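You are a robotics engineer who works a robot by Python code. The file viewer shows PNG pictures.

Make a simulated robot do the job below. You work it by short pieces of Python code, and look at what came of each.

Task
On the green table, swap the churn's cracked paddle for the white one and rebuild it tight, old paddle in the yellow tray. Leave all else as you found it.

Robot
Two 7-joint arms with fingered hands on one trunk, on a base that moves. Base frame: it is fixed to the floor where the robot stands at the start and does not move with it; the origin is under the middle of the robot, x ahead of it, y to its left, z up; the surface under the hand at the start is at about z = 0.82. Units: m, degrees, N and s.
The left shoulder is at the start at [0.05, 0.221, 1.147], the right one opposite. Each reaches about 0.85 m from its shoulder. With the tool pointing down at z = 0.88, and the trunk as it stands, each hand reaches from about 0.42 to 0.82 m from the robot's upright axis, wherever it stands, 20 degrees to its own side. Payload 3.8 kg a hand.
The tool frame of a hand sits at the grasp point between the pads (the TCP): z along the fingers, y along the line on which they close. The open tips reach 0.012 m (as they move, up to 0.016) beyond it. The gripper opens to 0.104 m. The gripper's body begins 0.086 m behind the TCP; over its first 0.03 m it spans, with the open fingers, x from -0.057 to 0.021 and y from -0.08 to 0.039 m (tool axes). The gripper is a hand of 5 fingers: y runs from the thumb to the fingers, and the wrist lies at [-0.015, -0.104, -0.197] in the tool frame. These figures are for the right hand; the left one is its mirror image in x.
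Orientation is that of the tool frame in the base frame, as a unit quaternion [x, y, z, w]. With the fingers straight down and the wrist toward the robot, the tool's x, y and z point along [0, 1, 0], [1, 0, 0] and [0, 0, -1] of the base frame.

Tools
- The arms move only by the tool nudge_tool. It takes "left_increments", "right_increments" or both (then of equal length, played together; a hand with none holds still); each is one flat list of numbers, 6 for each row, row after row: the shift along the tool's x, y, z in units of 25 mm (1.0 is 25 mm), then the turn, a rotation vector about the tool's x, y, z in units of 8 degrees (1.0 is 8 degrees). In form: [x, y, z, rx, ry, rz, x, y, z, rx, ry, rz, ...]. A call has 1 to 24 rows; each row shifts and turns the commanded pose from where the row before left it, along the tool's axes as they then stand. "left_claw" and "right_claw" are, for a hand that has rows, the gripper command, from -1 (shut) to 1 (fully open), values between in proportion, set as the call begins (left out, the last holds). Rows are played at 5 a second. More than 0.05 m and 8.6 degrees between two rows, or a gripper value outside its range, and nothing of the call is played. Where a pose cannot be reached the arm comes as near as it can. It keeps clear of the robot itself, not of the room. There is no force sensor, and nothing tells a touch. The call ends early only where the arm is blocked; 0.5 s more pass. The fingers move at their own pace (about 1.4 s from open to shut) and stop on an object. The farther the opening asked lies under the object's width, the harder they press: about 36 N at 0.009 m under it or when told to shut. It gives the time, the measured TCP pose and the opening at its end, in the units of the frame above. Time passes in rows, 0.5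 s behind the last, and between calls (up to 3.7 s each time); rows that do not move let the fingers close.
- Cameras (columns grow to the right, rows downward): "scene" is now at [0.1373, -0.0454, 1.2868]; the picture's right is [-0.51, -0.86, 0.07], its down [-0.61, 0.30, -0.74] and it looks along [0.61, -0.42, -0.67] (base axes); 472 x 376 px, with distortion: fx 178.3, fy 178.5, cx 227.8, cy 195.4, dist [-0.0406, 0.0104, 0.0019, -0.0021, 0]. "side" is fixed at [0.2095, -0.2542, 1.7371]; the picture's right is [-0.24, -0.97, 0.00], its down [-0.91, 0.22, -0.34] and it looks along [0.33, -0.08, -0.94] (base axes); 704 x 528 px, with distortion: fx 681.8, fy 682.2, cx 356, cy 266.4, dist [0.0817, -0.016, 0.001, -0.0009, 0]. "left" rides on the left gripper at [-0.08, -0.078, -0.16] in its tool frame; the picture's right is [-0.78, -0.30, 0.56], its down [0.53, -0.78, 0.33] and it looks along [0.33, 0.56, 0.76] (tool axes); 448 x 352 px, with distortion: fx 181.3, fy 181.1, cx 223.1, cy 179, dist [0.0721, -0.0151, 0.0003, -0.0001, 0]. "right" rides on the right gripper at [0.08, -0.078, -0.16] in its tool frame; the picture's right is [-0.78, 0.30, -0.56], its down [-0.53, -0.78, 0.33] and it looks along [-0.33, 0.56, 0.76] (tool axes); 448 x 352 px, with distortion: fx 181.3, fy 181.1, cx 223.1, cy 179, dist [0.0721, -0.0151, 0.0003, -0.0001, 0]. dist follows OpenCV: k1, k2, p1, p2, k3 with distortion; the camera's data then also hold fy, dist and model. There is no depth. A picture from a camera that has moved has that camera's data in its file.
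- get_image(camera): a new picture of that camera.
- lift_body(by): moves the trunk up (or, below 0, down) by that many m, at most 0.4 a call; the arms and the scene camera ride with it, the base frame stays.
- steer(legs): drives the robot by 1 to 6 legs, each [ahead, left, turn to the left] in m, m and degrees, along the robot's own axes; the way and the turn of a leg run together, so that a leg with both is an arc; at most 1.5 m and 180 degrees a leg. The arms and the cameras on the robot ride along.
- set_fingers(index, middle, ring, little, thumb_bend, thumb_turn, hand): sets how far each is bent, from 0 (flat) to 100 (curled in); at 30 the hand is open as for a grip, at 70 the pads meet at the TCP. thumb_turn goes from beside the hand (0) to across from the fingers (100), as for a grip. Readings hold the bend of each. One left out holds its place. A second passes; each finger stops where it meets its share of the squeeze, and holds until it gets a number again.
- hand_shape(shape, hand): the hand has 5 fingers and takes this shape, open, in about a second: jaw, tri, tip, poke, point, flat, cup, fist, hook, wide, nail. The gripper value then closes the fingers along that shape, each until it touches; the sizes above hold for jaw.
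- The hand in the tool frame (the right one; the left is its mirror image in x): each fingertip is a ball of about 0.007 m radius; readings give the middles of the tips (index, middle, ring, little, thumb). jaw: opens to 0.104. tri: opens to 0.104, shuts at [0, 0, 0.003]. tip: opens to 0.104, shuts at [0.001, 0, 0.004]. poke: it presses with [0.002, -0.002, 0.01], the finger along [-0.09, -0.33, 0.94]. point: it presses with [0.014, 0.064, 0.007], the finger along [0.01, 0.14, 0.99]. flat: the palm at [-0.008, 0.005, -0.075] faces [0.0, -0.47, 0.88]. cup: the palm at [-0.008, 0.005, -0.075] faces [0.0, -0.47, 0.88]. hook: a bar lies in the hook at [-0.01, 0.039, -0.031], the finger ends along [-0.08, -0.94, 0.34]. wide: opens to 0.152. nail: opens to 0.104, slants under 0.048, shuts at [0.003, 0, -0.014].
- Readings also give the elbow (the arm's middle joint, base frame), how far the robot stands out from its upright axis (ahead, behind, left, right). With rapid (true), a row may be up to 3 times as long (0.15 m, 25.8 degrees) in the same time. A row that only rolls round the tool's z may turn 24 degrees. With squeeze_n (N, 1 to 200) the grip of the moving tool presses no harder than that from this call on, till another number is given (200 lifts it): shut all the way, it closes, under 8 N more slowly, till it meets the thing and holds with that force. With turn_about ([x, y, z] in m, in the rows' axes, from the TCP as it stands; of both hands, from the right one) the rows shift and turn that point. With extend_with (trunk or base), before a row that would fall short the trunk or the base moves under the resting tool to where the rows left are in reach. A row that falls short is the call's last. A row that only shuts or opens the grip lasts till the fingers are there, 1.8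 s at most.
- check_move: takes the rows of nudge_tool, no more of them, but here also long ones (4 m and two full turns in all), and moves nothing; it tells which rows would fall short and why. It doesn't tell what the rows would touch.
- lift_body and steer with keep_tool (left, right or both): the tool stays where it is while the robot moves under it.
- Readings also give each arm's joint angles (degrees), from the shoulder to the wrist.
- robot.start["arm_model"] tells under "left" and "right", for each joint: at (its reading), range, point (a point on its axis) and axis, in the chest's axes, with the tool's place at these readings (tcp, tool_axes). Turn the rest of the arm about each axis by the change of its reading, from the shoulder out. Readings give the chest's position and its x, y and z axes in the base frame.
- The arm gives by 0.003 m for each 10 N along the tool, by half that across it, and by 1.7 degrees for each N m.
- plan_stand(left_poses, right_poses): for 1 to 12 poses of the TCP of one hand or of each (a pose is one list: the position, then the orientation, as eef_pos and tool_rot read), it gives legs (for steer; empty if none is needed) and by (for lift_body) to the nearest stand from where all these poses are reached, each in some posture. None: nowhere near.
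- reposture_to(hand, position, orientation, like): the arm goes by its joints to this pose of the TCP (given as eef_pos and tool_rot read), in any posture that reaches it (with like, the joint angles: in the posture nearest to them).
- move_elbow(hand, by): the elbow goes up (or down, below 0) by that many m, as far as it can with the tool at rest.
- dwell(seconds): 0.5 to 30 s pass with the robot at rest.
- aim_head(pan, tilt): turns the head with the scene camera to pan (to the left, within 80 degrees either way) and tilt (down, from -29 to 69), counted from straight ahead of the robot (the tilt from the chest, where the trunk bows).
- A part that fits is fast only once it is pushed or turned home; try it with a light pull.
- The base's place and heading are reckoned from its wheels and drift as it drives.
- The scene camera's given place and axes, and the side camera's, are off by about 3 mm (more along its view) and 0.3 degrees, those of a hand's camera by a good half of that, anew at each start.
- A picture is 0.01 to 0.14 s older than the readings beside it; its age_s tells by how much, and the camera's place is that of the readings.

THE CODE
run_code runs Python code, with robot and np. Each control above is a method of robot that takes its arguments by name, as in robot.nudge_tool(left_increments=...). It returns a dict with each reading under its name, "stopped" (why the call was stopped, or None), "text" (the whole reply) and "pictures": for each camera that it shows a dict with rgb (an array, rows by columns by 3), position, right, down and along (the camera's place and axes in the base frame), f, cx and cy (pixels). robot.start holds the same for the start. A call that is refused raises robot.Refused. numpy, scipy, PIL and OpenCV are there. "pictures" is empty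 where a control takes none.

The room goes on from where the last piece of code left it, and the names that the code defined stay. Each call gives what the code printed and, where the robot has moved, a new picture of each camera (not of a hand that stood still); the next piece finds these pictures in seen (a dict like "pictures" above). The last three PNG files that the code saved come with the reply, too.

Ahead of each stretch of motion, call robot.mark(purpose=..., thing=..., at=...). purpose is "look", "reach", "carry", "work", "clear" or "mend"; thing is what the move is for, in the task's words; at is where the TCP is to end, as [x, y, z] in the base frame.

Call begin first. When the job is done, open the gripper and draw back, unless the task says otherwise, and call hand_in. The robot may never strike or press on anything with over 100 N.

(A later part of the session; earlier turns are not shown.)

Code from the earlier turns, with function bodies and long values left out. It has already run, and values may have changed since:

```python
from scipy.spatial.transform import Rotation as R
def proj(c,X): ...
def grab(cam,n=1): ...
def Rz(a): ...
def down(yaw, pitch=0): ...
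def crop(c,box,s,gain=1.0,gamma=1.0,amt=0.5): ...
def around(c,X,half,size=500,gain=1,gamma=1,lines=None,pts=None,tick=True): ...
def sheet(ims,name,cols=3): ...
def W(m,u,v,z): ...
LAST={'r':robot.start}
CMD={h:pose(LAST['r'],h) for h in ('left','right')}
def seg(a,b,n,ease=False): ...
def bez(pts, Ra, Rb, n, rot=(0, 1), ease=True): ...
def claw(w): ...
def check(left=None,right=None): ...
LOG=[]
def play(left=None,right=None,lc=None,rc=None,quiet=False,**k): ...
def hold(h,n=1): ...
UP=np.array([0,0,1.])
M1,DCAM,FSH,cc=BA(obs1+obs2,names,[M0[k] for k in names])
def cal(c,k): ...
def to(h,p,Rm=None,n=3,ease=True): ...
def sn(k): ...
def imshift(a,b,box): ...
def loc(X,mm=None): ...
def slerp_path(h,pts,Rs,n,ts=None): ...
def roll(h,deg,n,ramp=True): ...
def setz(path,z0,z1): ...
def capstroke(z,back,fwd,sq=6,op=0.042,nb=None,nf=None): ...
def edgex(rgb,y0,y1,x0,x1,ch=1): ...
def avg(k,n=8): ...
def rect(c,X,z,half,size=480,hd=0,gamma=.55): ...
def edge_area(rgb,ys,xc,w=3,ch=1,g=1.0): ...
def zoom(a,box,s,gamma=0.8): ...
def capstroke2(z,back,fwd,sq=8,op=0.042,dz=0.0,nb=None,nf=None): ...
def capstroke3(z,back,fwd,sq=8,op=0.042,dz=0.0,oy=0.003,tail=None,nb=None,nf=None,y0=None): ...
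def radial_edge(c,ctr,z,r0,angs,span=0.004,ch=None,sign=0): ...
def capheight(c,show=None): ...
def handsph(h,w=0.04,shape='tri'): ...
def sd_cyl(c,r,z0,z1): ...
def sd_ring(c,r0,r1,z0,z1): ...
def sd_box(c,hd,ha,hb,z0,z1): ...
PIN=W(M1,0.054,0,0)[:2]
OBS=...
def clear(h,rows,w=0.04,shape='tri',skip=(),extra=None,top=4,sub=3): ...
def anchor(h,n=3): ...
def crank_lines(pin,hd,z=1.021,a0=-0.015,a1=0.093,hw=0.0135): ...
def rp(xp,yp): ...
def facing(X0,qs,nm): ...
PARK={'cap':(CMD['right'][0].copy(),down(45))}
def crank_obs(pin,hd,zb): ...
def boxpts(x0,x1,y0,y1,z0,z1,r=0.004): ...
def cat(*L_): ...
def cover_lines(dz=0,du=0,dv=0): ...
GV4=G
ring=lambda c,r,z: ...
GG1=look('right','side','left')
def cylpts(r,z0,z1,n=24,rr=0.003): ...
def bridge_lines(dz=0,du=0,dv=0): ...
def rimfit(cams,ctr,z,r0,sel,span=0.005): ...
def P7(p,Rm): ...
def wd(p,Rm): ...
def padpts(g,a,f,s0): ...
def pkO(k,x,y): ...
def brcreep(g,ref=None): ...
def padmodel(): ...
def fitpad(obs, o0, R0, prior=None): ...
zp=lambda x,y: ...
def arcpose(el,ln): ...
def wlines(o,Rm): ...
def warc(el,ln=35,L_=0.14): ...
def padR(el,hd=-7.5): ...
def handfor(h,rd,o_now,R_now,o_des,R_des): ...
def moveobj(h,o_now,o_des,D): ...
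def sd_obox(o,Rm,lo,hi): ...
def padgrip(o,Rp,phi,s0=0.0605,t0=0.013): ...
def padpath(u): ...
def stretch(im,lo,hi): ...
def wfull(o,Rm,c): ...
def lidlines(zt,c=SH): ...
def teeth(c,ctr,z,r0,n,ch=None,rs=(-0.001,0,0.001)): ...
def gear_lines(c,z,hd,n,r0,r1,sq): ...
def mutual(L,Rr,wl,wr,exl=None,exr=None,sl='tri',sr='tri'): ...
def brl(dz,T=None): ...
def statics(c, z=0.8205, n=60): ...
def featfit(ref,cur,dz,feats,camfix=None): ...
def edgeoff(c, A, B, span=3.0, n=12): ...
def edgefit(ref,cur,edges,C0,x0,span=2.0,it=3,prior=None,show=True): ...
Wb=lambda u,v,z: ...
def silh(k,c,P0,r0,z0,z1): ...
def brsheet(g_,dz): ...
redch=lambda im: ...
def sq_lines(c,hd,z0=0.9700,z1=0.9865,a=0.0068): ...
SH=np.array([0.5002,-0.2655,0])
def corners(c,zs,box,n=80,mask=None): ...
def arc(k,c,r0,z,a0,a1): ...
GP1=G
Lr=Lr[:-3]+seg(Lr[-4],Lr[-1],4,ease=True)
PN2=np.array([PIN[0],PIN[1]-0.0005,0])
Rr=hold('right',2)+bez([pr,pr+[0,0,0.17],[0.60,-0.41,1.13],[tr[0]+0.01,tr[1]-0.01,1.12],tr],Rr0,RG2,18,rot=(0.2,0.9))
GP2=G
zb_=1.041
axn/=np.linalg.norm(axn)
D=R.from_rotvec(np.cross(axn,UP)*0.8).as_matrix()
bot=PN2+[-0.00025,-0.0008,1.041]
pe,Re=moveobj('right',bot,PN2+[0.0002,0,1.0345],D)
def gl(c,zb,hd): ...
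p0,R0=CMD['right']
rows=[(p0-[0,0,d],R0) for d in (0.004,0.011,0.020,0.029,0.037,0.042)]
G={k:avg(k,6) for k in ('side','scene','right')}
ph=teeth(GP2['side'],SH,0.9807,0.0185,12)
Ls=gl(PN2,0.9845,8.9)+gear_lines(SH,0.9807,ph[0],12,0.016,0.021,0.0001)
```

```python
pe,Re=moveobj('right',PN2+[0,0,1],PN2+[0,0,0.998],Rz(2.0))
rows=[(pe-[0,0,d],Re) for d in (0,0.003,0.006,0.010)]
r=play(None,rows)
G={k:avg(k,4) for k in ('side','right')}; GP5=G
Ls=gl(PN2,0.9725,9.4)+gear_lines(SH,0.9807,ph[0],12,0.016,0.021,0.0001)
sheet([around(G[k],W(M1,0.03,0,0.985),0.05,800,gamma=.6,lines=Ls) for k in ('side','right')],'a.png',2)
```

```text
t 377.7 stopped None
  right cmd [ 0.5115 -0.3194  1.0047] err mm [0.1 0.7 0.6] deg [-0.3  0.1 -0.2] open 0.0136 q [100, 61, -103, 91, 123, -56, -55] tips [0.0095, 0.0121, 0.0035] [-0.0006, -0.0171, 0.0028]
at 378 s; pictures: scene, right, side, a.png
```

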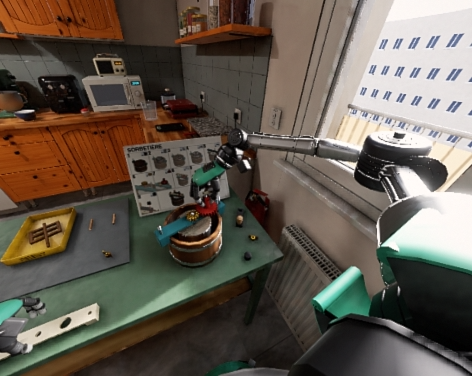

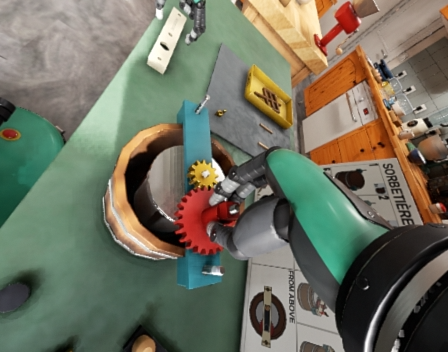

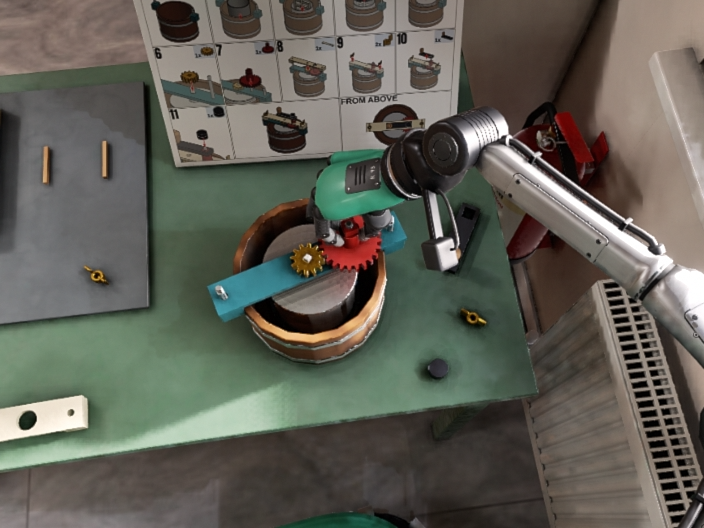

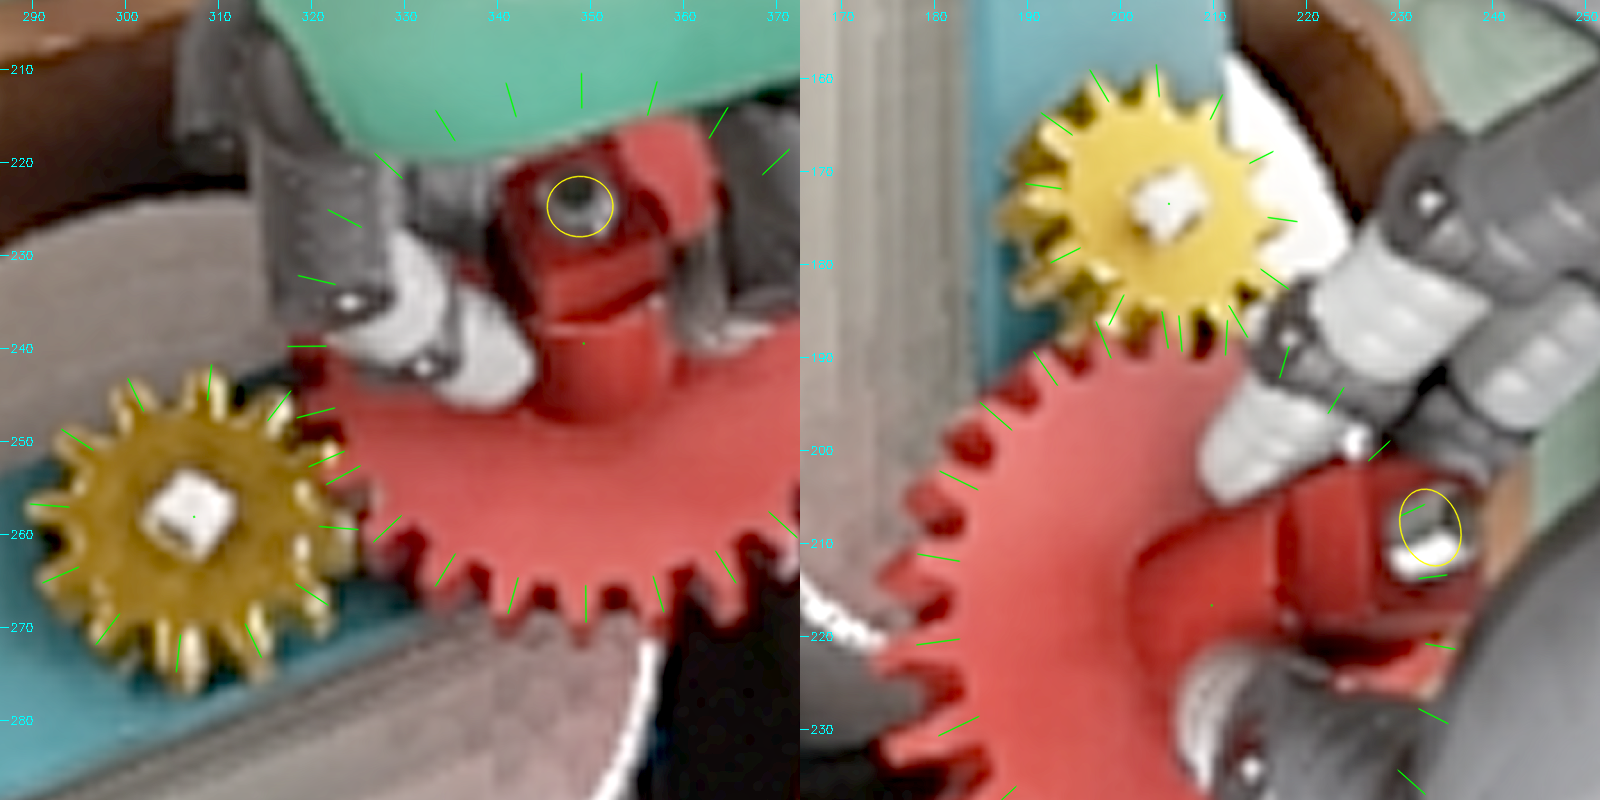

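```python
import inspect
A={k:avg(k,6) for k in ('side','scene','right','left')}
X=np.r_[PN2[:2],0.985]
sheet([around(A['side'],X,0.09,600,gamma=.7),around(A['scene'],X,0.09,600,gamma=.7),around(A['right'],X,0.07,600,gamma=.7),around(A['left'],np.array([0.43,0.179,0.838]),0.14,600,gamma=.7)],'a.png',2)
```

```text
at 378 s; pictures: a.png
```

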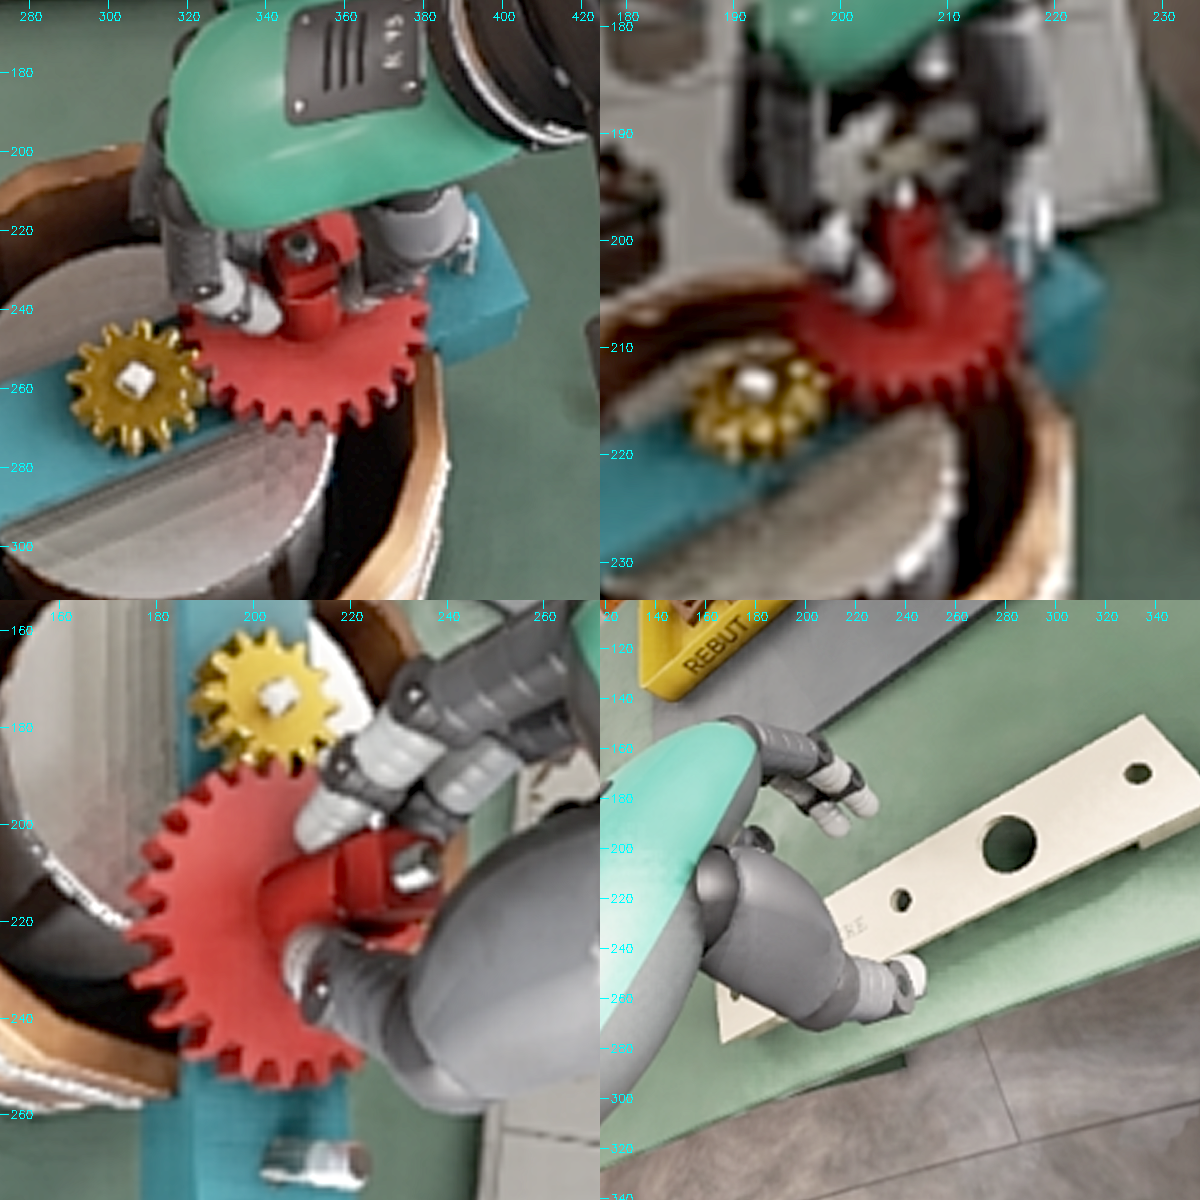

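```python
robot.mark(purpose='carry',thing='red gear onto its seat; left hand down to the cover',at=[0.5115,-0.3194,0.999])
Rr=to('right',CMD['right'][0]-[0,0,0.0060],None,4)
L=to('left',PARK['cover'][0],None,4)
r=play(L,Rr)
A={k:avg(k,6) for k in ('side','scene','right','left')}
X=np.r_[PN2[:2],0.985]
sheet([around(A['side'],X,0.07,600,gamma=.7,lines=gl(PN2,0.9690,9)),around(A['scene'],X,0.07,600,gamma=.7),around(A['right'],X,0.06,600,gamma=.7,lines=gl(PN2,0.9690,9)),around(A['left'],np.array([0.43,0.179,0.838]),0.10,600,gamma=.7)],'a.png',2)
```

```text
t 378.9 stopped None
  left cmd [0.4329 0.1791 0.843 ] err mm [ 0.8 -0.4 -3.5] deg [-0.4 -0.1  0.1] open 0.0617 q [61, 76, -90, 119, 30, -44, 65] tips [-0.0093, 0.0369, 0.0037] [-0.0002, -0.0385, 0.0022]
  right cmd [ 0.5115 -0.3194  0.9987] err mm [0.3 1.  2.4] deg [-0.1 -0.1 -0.1] open 0.0136 q [99, 61, -103, 91, 123, -56, -55] tips [0.0095, 0.0121, 0.0035] [-0.0006, -0.0171, 0.0028]
at 379 s; pictures: scene, right, left, side, a.png
```

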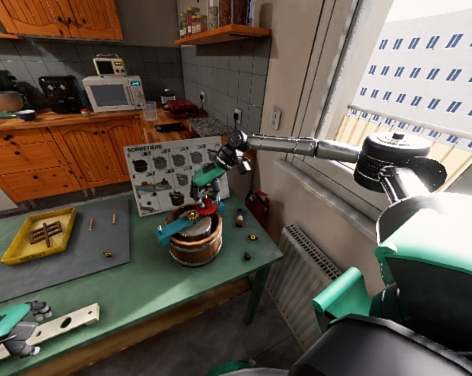

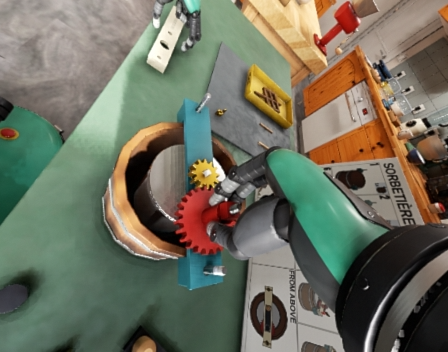

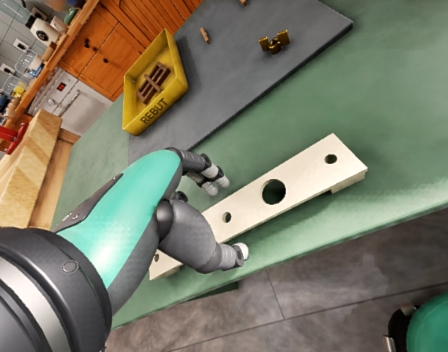

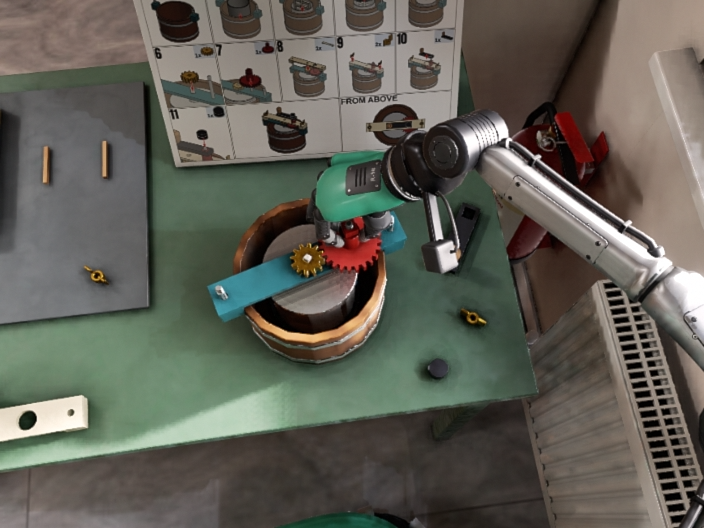

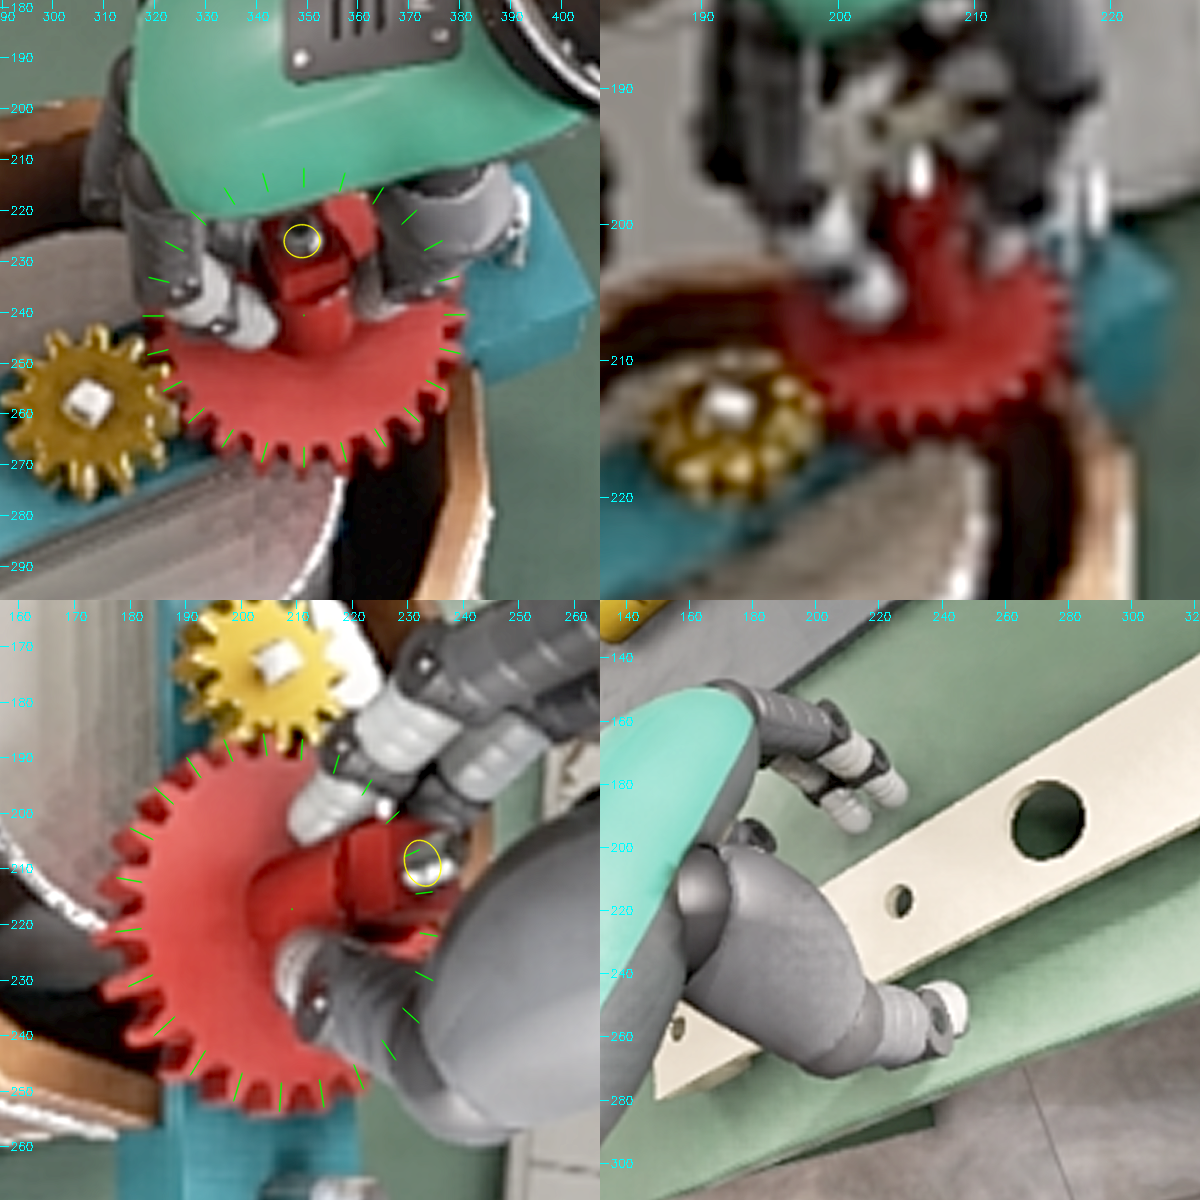

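```python
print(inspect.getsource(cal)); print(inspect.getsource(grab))
r=LAST['r']; print(r['text'])
for h,sx in (('left',-1),('right',1)):
    c=robot.get_image(camera=h); 
    c=c['pictures'][h] if 'pictures' in c else c
    print(h,np.array(c['position']).round(4),(CMD[h][0]+CMD[h][1]@np.array([0.08*sx,-0.078,-0.16])).round(4), np.array(seen[h]['position']).round(4))
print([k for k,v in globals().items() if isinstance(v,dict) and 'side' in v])
for l in LOG[-14:]: print(l[0],l[1],l[2][0].round(4),l[3].round(1),l[4].round(1))
```

```text
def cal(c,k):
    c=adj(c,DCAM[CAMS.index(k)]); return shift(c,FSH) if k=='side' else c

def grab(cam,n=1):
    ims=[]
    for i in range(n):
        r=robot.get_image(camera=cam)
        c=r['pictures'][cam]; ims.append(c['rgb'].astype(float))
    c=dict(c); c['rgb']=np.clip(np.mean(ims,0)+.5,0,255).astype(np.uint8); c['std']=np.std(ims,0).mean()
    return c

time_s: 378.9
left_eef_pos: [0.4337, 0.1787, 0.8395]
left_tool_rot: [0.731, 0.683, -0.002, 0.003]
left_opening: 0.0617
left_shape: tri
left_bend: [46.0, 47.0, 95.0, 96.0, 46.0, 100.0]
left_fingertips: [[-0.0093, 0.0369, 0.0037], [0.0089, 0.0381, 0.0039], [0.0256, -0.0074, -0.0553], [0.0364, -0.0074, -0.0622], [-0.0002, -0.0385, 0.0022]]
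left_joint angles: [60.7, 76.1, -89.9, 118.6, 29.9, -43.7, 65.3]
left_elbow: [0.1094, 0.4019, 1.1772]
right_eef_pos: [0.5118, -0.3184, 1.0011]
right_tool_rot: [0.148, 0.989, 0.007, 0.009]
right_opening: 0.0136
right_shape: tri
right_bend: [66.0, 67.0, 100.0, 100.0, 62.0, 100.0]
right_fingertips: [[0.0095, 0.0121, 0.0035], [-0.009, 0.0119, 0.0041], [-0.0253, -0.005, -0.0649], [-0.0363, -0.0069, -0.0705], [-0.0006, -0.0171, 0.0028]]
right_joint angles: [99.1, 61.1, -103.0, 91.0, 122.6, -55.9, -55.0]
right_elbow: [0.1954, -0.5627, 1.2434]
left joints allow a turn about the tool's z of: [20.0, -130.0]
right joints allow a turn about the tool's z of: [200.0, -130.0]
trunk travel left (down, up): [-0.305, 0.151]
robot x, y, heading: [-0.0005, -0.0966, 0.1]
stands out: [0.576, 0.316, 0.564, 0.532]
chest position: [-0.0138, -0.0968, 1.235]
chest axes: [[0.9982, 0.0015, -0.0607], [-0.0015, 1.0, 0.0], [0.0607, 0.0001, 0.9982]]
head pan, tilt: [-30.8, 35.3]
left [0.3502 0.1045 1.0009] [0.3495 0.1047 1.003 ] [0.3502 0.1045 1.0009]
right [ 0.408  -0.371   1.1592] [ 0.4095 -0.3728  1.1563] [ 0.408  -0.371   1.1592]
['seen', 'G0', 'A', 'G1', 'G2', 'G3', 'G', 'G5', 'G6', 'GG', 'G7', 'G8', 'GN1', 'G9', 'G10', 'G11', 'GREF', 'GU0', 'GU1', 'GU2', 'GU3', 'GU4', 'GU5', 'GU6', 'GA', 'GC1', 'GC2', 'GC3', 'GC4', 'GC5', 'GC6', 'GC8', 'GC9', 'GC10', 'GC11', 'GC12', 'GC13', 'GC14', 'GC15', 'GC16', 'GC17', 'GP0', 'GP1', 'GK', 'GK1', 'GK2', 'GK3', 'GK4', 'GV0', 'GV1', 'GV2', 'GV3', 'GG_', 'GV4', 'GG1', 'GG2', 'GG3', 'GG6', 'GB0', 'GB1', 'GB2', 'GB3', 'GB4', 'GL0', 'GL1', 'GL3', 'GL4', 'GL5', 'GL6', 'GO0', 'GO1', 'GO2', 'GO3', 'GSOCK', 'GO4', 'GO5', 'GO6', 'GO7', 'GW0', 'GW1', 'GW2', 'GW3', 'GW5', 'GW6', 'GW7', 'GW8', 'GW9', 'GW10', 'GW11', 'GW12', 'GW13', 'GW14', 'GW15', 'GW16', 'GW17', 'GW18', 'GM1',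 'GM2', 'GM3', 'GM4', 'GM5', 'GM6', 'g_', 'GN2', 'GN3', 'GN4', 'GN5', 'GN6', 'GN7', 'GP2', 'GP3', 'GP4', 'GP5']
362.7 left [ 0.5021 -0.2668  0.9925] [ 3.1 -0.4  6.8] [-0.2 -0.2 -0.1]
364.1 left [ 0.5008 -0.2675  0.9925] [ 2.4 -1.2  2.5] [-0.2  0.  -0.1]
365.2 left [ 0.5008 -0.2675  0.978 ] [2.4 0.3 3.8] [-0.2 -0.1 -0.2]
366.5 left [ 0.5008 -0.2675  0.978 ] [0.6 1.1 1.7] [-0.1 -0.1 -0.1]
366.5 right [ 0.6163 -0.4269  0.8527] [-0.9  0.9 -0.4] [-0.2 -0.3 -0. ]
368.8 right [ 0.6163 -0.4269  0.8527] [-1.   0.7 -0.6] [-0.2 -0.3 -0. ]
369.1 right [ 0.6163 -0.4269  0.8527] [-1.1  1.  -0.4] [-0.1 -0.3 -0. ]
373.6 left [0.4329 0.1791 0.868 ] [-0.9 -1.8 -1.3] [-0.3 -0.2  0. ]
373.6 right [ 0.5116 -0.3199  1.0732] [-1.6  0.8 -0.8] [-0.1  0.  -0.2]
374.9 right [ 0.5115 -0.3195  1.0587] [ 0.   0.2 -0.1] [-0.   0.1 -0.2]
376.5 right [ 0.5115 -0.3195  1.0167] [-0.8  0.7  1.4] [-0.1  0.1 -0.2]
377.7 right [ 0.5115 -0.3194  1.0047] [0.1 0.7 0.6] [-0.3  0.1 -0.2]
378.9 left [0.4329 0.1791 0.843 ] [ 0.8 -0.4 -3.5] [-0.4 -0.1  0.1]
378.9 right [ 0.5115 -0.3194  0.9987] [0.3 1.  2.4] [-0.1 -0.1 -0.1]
at 379 s; pictures: none, as the robot has not moved
```

```python
for n in ('GV0','GV1','GV2','GV3','GV4'):
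    g=globals()[n]; print(n,list(g.keys()), np.array(g['left']['position']).round(4) if 'left' in g else None)
ims=[]
for n in ('GV0','GV1','GV2','GV3','GV4'):
    g=globals()[n]
    if 'left' in g: ims.append(crop(g['left'],(150,110,390,310),2.5,1,.8))
ims.append(crop(A['left'],(150,110,390,310),2.5,1,.8))
sheet(ims,'a.png',3)
for l in LOG:
    if l[1]=='left' and (np.linalg.norm(l[2][0][:2]-[0.433,0.179])<0.01 or (np.linalg.norm(l[2][0][:2]-[0.5006,-0.2634])<0.004 and l[0]<260)): print(l[0],l[2][0].round(4),l[3].round(1),l[4].round(1))
```

```text
GV0 ['side', 'scene', 'left', 'right'] [ 0.4409 -0.3582  1.1482]
GV1 ['side', 'scene', 'left', 'right'] [ 0.4409 -0.3592  1.1586]
GV2 ['side', 'scene', 'left', 'right'] [ 0.4402 -0.3586  1.2168]
GV3 ['side', 'scene', 'left', 'right'] [0.3508 0.1019 1.0122]
GV4 ['side', 'scene', 'left', 'right'] [0.3493 0.1028 1.0029]
206.0 [ 0.5006 -0.2634  1.003 ] [ 0.4 -0.5 -0.5] [0.2 0.1 0.4]
207.8 [ 0.5006 -0.2634  0.991 ] [ 1.8  0.  -0.2] [0.2 0.1 0.4]
209.7 [ 0.5006 -0.2634  0.991 ] [ 2.   0.2 -0.6] [0.2 0.1 0.4]
211.0 [ 0.5006 -0.2634  1.002 ] [ 2.2 -0.9 -2.8] [0.2 0.1 0.4]
212.7 [ 0.5006 -0.2634  1.059 ] [ 1.6 -1.8 -1. ] [0.2 0.1 0.4]
217.2 [0.432  0.18   0.8519] [ 0.5 -3.2  1.5] [0.  0.  0.4]
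219.1 [0.432  0.18   0.8419] [ 0.9 -0.9  1.1] [ 0.1  0.1 -0.1]
220.8 [0.432  0.18   0.8419] [ 1.2 -1.   1.1] [ 0.1  0.1 -0.1]
222.3 [0.432  0.18   0.8819] [ 1.3 -1.   1.3] [ 0.1  0.1 -0.1]
226.8 [ 0.501  -0.2654  0.997 ] [ 1.1 -1.6 -2.4] [0.1 0.1 0. ]
227.9 [ 0.501  -0.2654  0.982 ] [ 1.2 -0.8 -1.9] [0.1 0.1 0. ]
228.5 [ 0.5002 -0.2649  0.9834] [ 0.6  0.7 -0.7] [ 0.2 -0.   0. ]
230.6 [ 0.5002 -0.2649  0.9834] [ 0.8  0.4 -0.4] [ 0.2 -0.   0. ]
232.6 [ 0.5002 -0.2649  1.0014] [ 1.1 -1.6 -1. ] [0.1 0.1 0. ]
249.6 [ 0.5002 -0.2652  0.9585] [0.9 0.4 0.2] [0.  0.2 0.4]
249.9 [ 0.4997 -0.2652  0.9577] [1.3 0.4 0.9] [0.  0.2 0.4]
251.2 [ 0.4997 -0.2652  0.9577] [1.8 0.7 0.8] [0.  0.2 0.4]
252.5 [ 0.4997 -0.2652  0.9727] [0.7 0.4 1. ] [0.  0.3 0.4]
254.0 [ 0.4997 -0.2652  1.0257] [-0.4  0.5 -0.6] [0.  0.2 0.4]
373.6 [0.4329 0.1791 0.868 ] [-0.9 -1.8 -1.3] [-0.3 -0.2  0. ]
378.9 [0.4329 0.1791 0.843 ] [ 0.8 -0.4 -3.5] [-0.4 -0.1  0.1]
at 379 s; pictures: a.png
```

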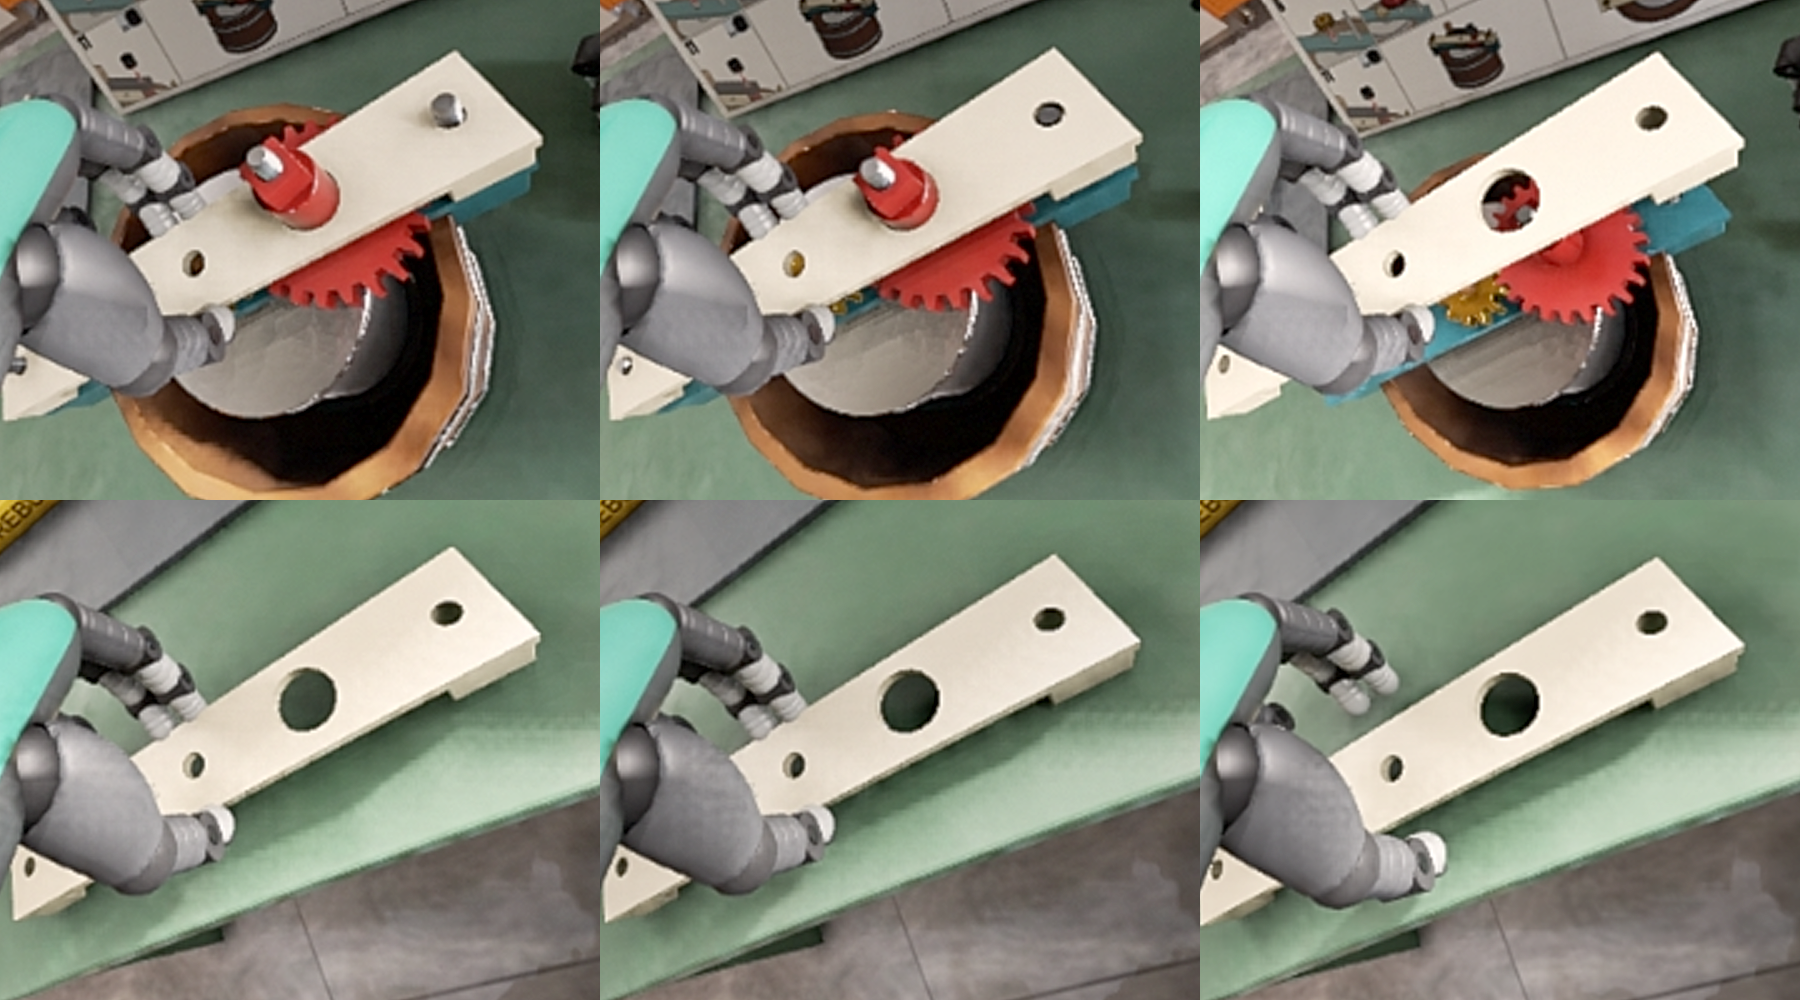

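```python
OBS['gear']=sd_cyl(PN2,0.038,0.969,0.980); OBS['hub']=sd_cyl(PN2,0.012,0.98,1.024)
p0,R0=CMD['right']
NR=np.array([0.4192,-0.4688,0.8355]); RN=down(45,3)
Rr=hold('right',2)+seg(CMD['right'],(p0+[0,0,0.045],R0),3,True)
Rr+=bez([Rr[-1][0],p0+[0,0,0.10],[0.44,-0.45,1.10],NR+[0,0,0.12],NR+[0,0,0.06]],R0,RN,13,rot=(0.15,0.9))
clear('right',Rr,0.05,'tri',top=6)
L=to('left',CMD['left'][0]+[0,0,0.0018],None,2); L+= [L[-1]]*(len(Rr)-len(L))
check(L,Rr)
```

```text
right clear: [('gear', 8, 'thumb', 0.0), ('pinion', 8, 'finger', 0.0), ('hub', 10, 'curled', 0.0), ('pin', 12, 'curled', 0.0), ('shaft', 15, 'finger', 0.0), ('studR', 15, 'thumb', 0.0)]
{'left_increments': (18, np.float64(0.9), np.float64(0.0)), 'right_increments': (18, np.float64(33.9), np.float64(2.9))}
every row is in reach
left fingertips at the last pose, as now bent (base frame): [[0.471, 0.167, 0.839], [0.472, 0.185, 0.839], [0.428, 0.204, 0.898], [0.428, 0.215, 0.905], [0.395, 0.181, 0.84]]
right fingertips at the last pose, as now bent (base frame): [[0.421, -0.453, 0.892], [0.433, -0.466, 0.892], [0.43, -0.491, 0.96], [0.437, -0.501, 0.966], [0.406, -0.48, 0.892]]
at 379 s; pictures: scene, side
```

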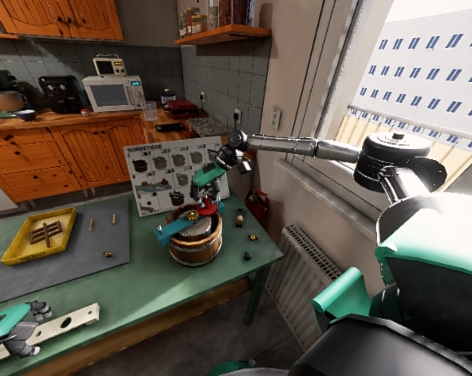

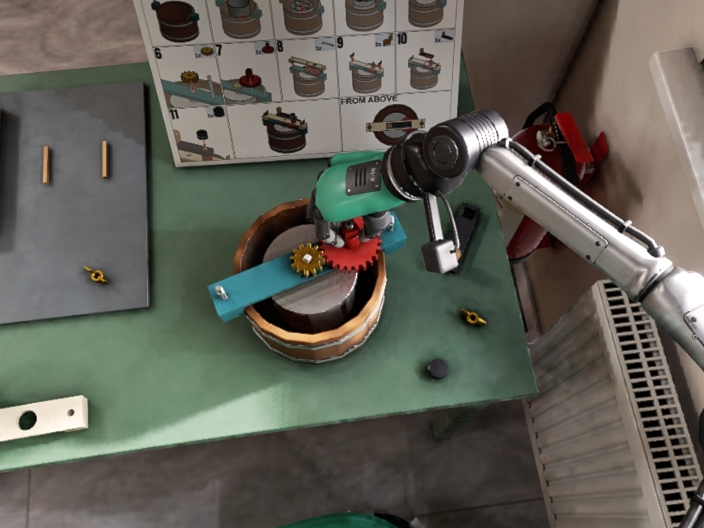

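```python
robot.mark(purpose='clear',thing='red gear; on to the right wing nut',at=list(Rr[-1][0].round(4)))
r=play(L,Rr,rc=claw(0.05))
GX1={k:avg(k,8) for k in ('side','scene','right','left')}
X=np.r_[PN2[:2],0.985]
sheet([around(GX1['side'],X+[0,0.03,0],0.09,600,gamma=.7),around(GG1['side'] if False else GV4['side'],X+[0,0.03,0],0.09,600,gamma=.7),around(GX1['right'],NR,0.07,600,gamma=.7),around(GX1['scene'],X+[0,0.03,0],0.09,600,gamma=.7),around(GV4['scene'],X+[0,0.03,0],0.09,600,gamma=.7),crop(GX1['left'],(150,110,390,310),2.5,1,.8)],'a.png',3)
```

```text
t 384.2 stopped None
  left cmd [0.4329 0.1791 0.8448] err mm [ 2.2 -0.3 -2.7] deg [-0.3 -0.2  0.1] open 0.0617 q [61, 76, -90, 119, 30, -44, 65] tips [-0.0093, 0.0369, 0.0037] [-0.0002, -0.0385, 0.0022]
  right cmd [ 0.4192 -0.4688  0.8955] err mm [ 0.4 -0.6  0. ] deg [ 0.  -0.1  0.1] open 0.0506 q [89, 91, -110, 104, 118, -35, -53] tips [0.0093, 0.0318, 0.0043] [0.0002, -0.0336, 0.0035]
at 384 s; pictures: scene, right, side, a.png
```

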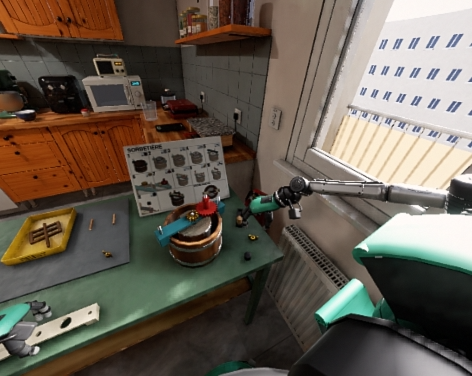

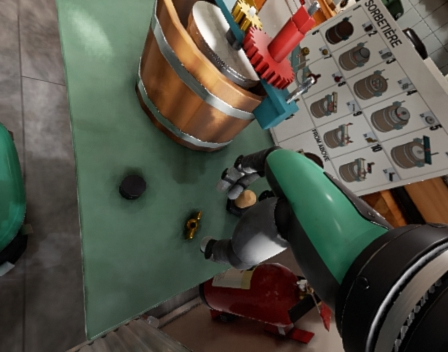

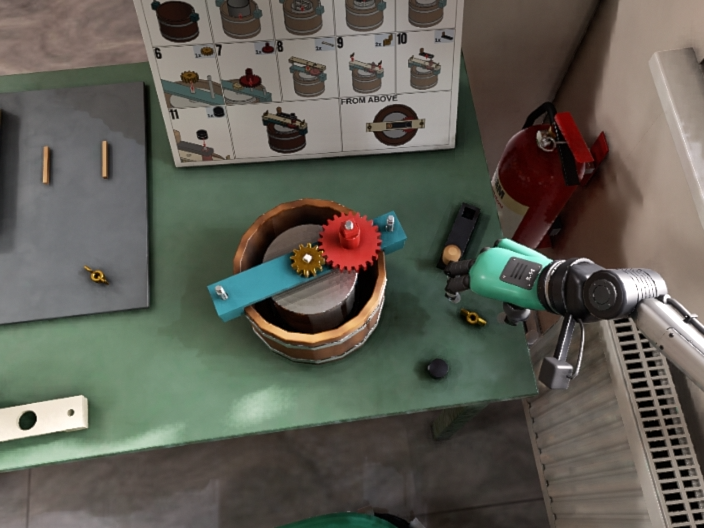

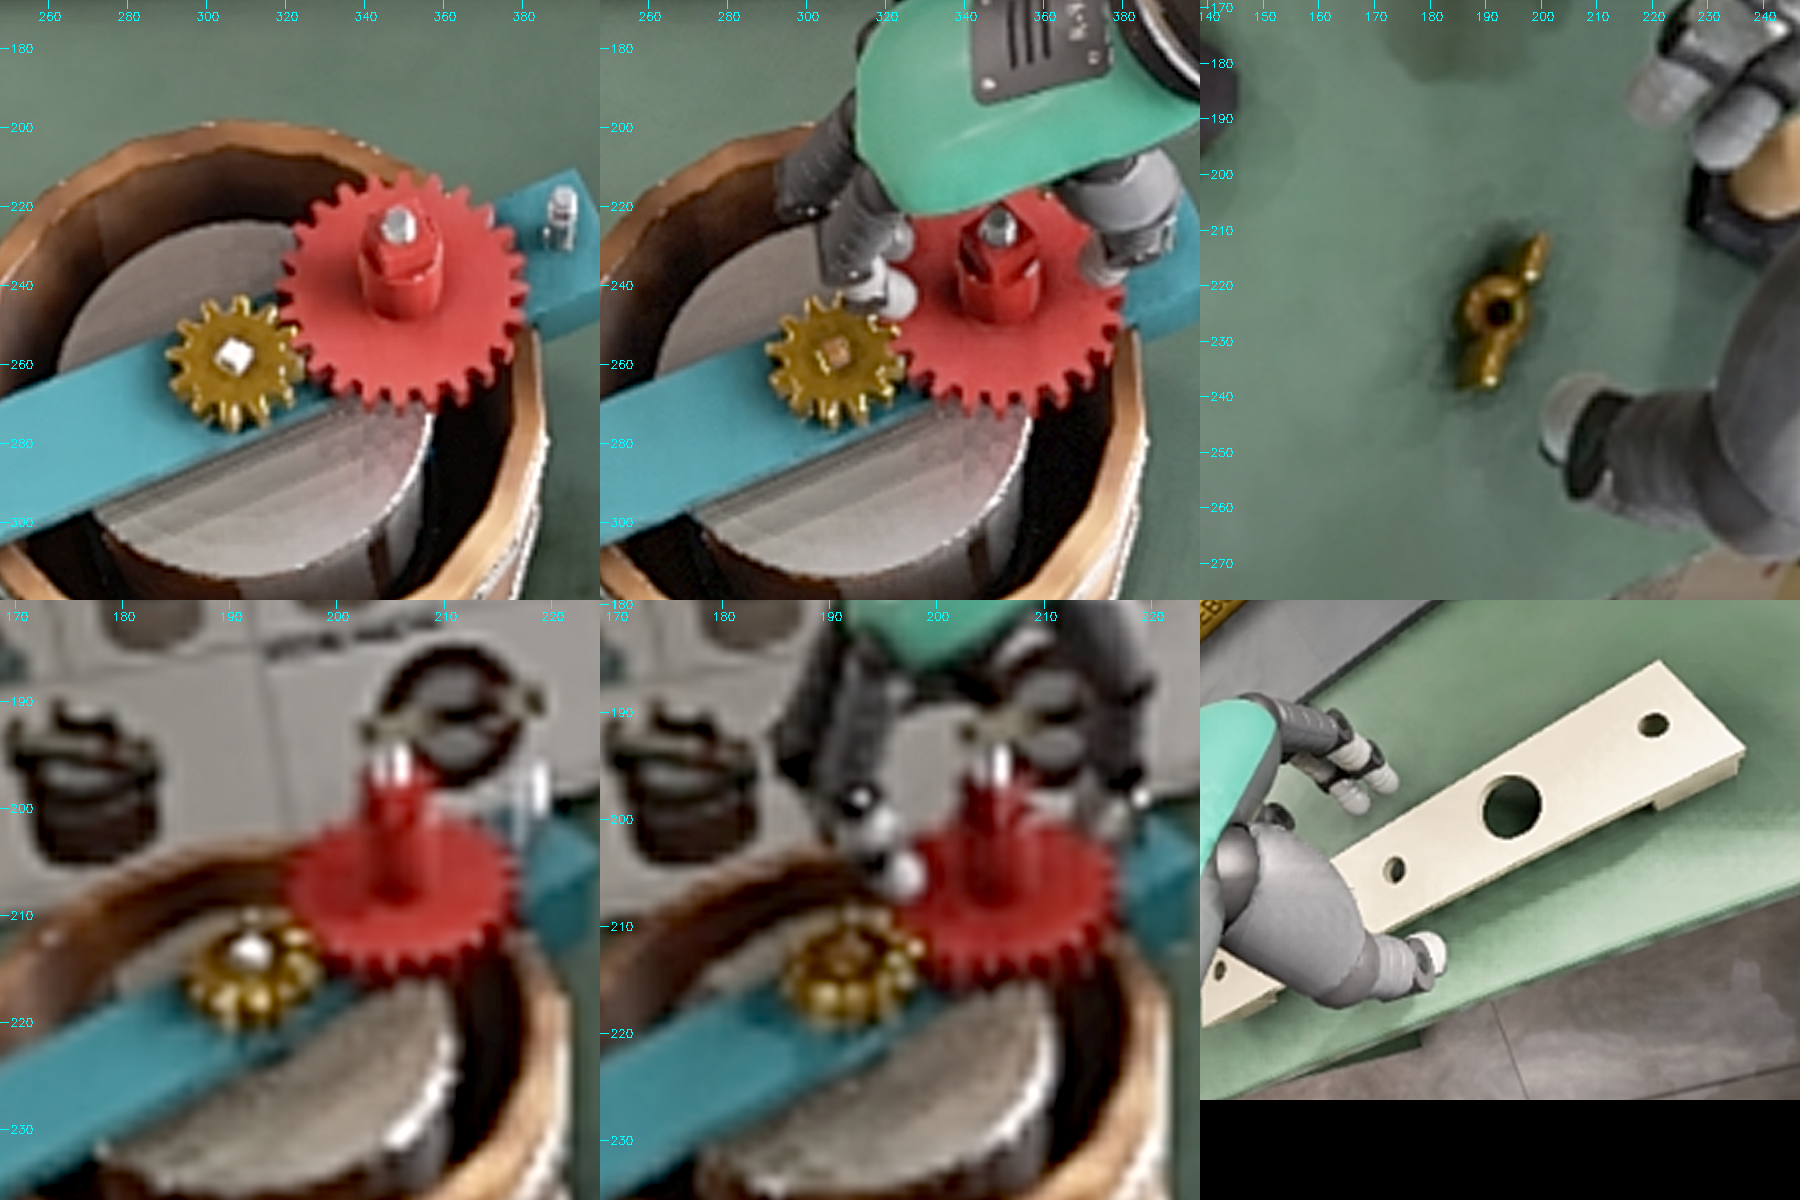

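```python
def bx(c,X,h): 
    u=proj(c,X)[0]; return (int(u[0])-h,int(u[1])-h,int(u[0])+h,int(u[1])+h)
c=GX1['side']
for n in ('GV2','GV3','GV4','GG1','GG2','GG3','GG6','GB0'):
    g=globals()[n]['side']; out=[n]
    for nm,X,h in (('studL',W(M1,-.108,0,0.98),16),('studR',W(M1,.108,0,0.98),14),('gear',np.r_[PN2[:2],1.0],16),('board',np.array([0.72,-0.30,0.86]),25)):
        try: out.append((nm,)+tuple(imshift(g['rgb'],c['rgb'],bx(c,X,h))))
        except Exception as e: out.append((nm,None))
    print(out)
cr=GX1['right']
sheet([around(cr,np.r_[PN2[:2],0.985],0.07,700,gamma=.7,lines=gl(PN2,0.969,9)),around(cr,np.r_[PN2[:2],0.985],0.07,700,gamma=.7)],'a.png',2)
```

```text
['GV2', ('studL', None), ('studR', array([-5.02, -1.44], dtype=float32), 0.626), ('gear', None), ('board', array([-0.1,  0.1], dtype=float32), 0.948)]
['GV3', ('studL', array([-0.1 , -0.21], dtype=float32), 0.989), ('studR', array([ 0.07, -0.6 ], dtype=float32), 0.926), ('gear', array([ 0.13, -0.25], dtype=float32), 0.952), ('board', array([0.01, 0.01], dtype=float32), 1.0)]
['GV4', ('studL', array([-0.12, -0.23], dtype=float32), 0.986), ('studR', array([3.17, 2.11], dtype=float32), 0.693), ('gear', array([ 0.27, -0.91], dtype=float32), 0.751), ('board', array([-0.01, -0.05], dtype=float32), 0.993)]
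['GG1', ('studL', array([-0.09, -0.21], dtype=float32), 0.986), ('studR', array([ 0.41, -0.05], dtype=float32), 0.68), ('gear', None), ('board', array([-0.02, -0.05], dtype=float32), 0.992)]
['GG2', ('studL', array([-0.1 , -0.34], dtype=float32), 0.972), ('studR', array([0.01, 0.12], dtype=float32), 0.722), ('gear', None), ('board', array([-0.02,  0.06], dtype=float32), 0.976)]
['GG3', ('studL', array([-0.08, -0.41], dtype=float32), 0.338), ('studR', array([ 0.38, -1.19], dtype=float32), 0.702), ('gear', None), ('board', array([-0.04, -0.03], dtype=float32), 0.993)]
['GG6', ('studL', array([0.  , 0.16], dtype=float32), 0.276), ('studR', array([ 0.38, -1.1 ], dtype=float32), 0.723), ('gear', array([ -0.42, -13.49], dtype=float32), 0.714), ('board', array([0.01, 0.01], dtype=float32), 0.998)]
['GB0', ('studL', array([ 0.05, -0.33], dtype=float32), 0.886), ('studR', array([1.57, 3.87], dtype=float32), 0.61), ('gear', None), ('board', None)]
at 384 s; pictures: a.png
```

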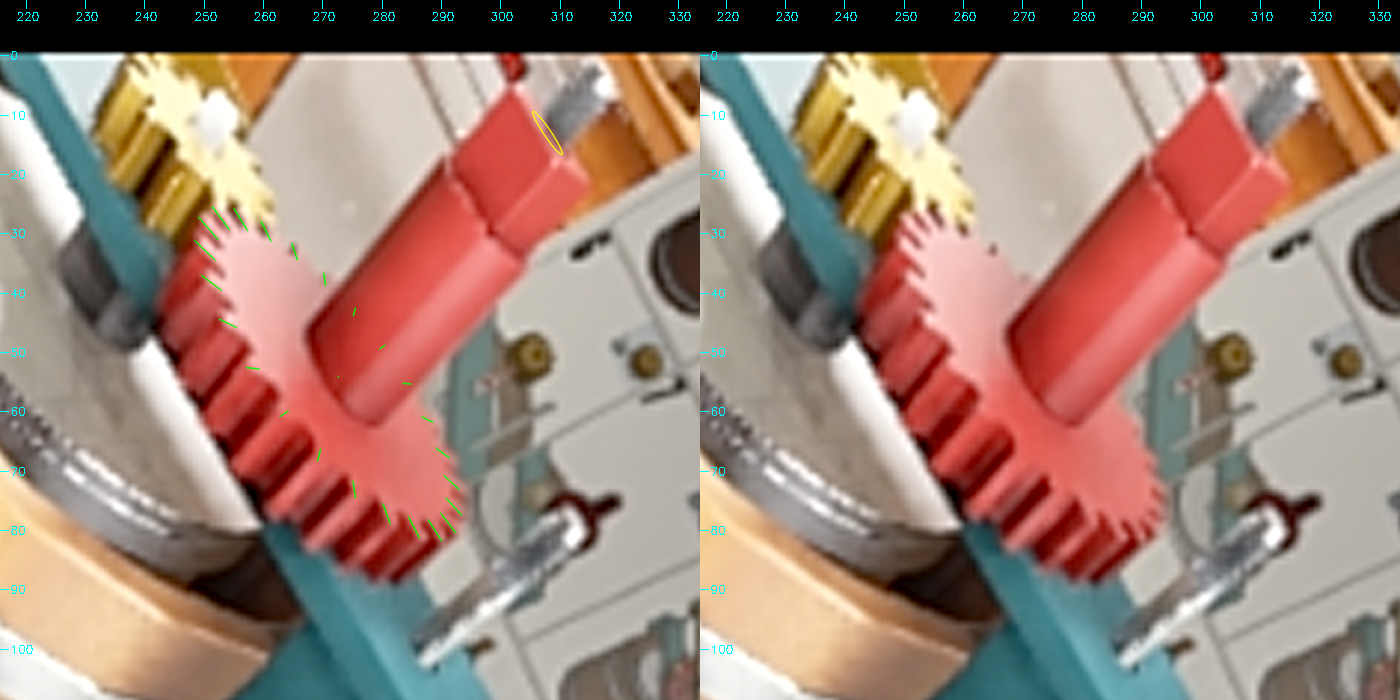

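```python
clear('right',hold('right',2),0.104,'tip',top=4)
robot.mark(purpose='reach',thing='cover',at=list(CMD['left'][0].round(4)))
r=play(hold('left',1),None,lc=-1,squeeze_n=17)
robot.mark(purpose='reach',thing='right wing nut',at=list(NR))
r=robot.hand_shape(shape='tip',hand='right'); print(r['stopped'],r['right_fingertips'],r['left_fingertips'],r['left_eef_pos'],r['left_opening'])
GX2={k:avg(k,8) for k in ('side','scene','right','left')}
sheet([crop(GV4['left'],(150,110,390,310),3,1,.8),crop(GX2['left'],(150,110,390,310),3,1,.8)],'a.png',2)
for nm,b in (('Rhole',(315,140,345,175)),('big',(255,172,292,208)),('cen',(218,207,238,226)),('Lhole',(150,245,168,275))):
    print(nm,[ (n,imshift(globals()[n]['left']['rgb'],GX2['left']['rgb'],b)) for n in ('GV2','GV4')])
```

```text
right clear: [('knob', 44, 'finger', 0.0), ('lugR', 44, 'finger', 0.0), ('bridge', 47, 'finger', 0.0), ('nutR', 54, 'thumb', 0.0)]
t 386.3 stopped None
  left cmd [0.4329 0.1791 0.8448] err mm [ 2.1 -0.3 -2.6] deg [-0.3 -0.2  0.1] open 0.0311 q [61, 76, -90, 119, 30, -44, 65] tips [-0.0079, 0.0187, 0.004] [0.0002, -0.0301, 0.0039]
None [[0.0002, 0.0579, 0.0024], [-0.0095, -0.0039, -0.0445], [-0.0259, -0.0072, -0.0557], [-0.0372, -0.0085, -0.062], [-0.0004, -0.0589, 0.0017]] [[-0.009, 0.0191, 0.0051], [0.0094, 0.0189, 0.0041], [0.0251, -0.0055, -0.0635], [0.0359, -0.0065, -0.07], [0.0002, -0.0301, 0.0039]] [0.4352, 0.1789, 0.8422] 0.0307
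Rhole [('GV2', (array([1.35, 3.53], dtype=float32), 0.955)), ('GV4', (array([2.44, 3.08], dtype=float32), 0.939))]
big [('GV2', (array([1.13, 3.05], dtype=float32), 0.955)), ('GV4', (array([1.52, 2.81], dtype=float32), 0.996))]
cen [('GV2', (array([0.27, 2.71], dtype=float32), 0.944)), ('GV4', (array([0.62, 2.47], dtype=float32), 0.903))]
Lhole [('GV2', (array([-0.65,  0.98], dtype=float32), 0.893)), ('GV4', (array([-0.27,  1.23], dtype=float32), 0.941))]
at 389 s; pictures: scene, right, left, side, a.png
```

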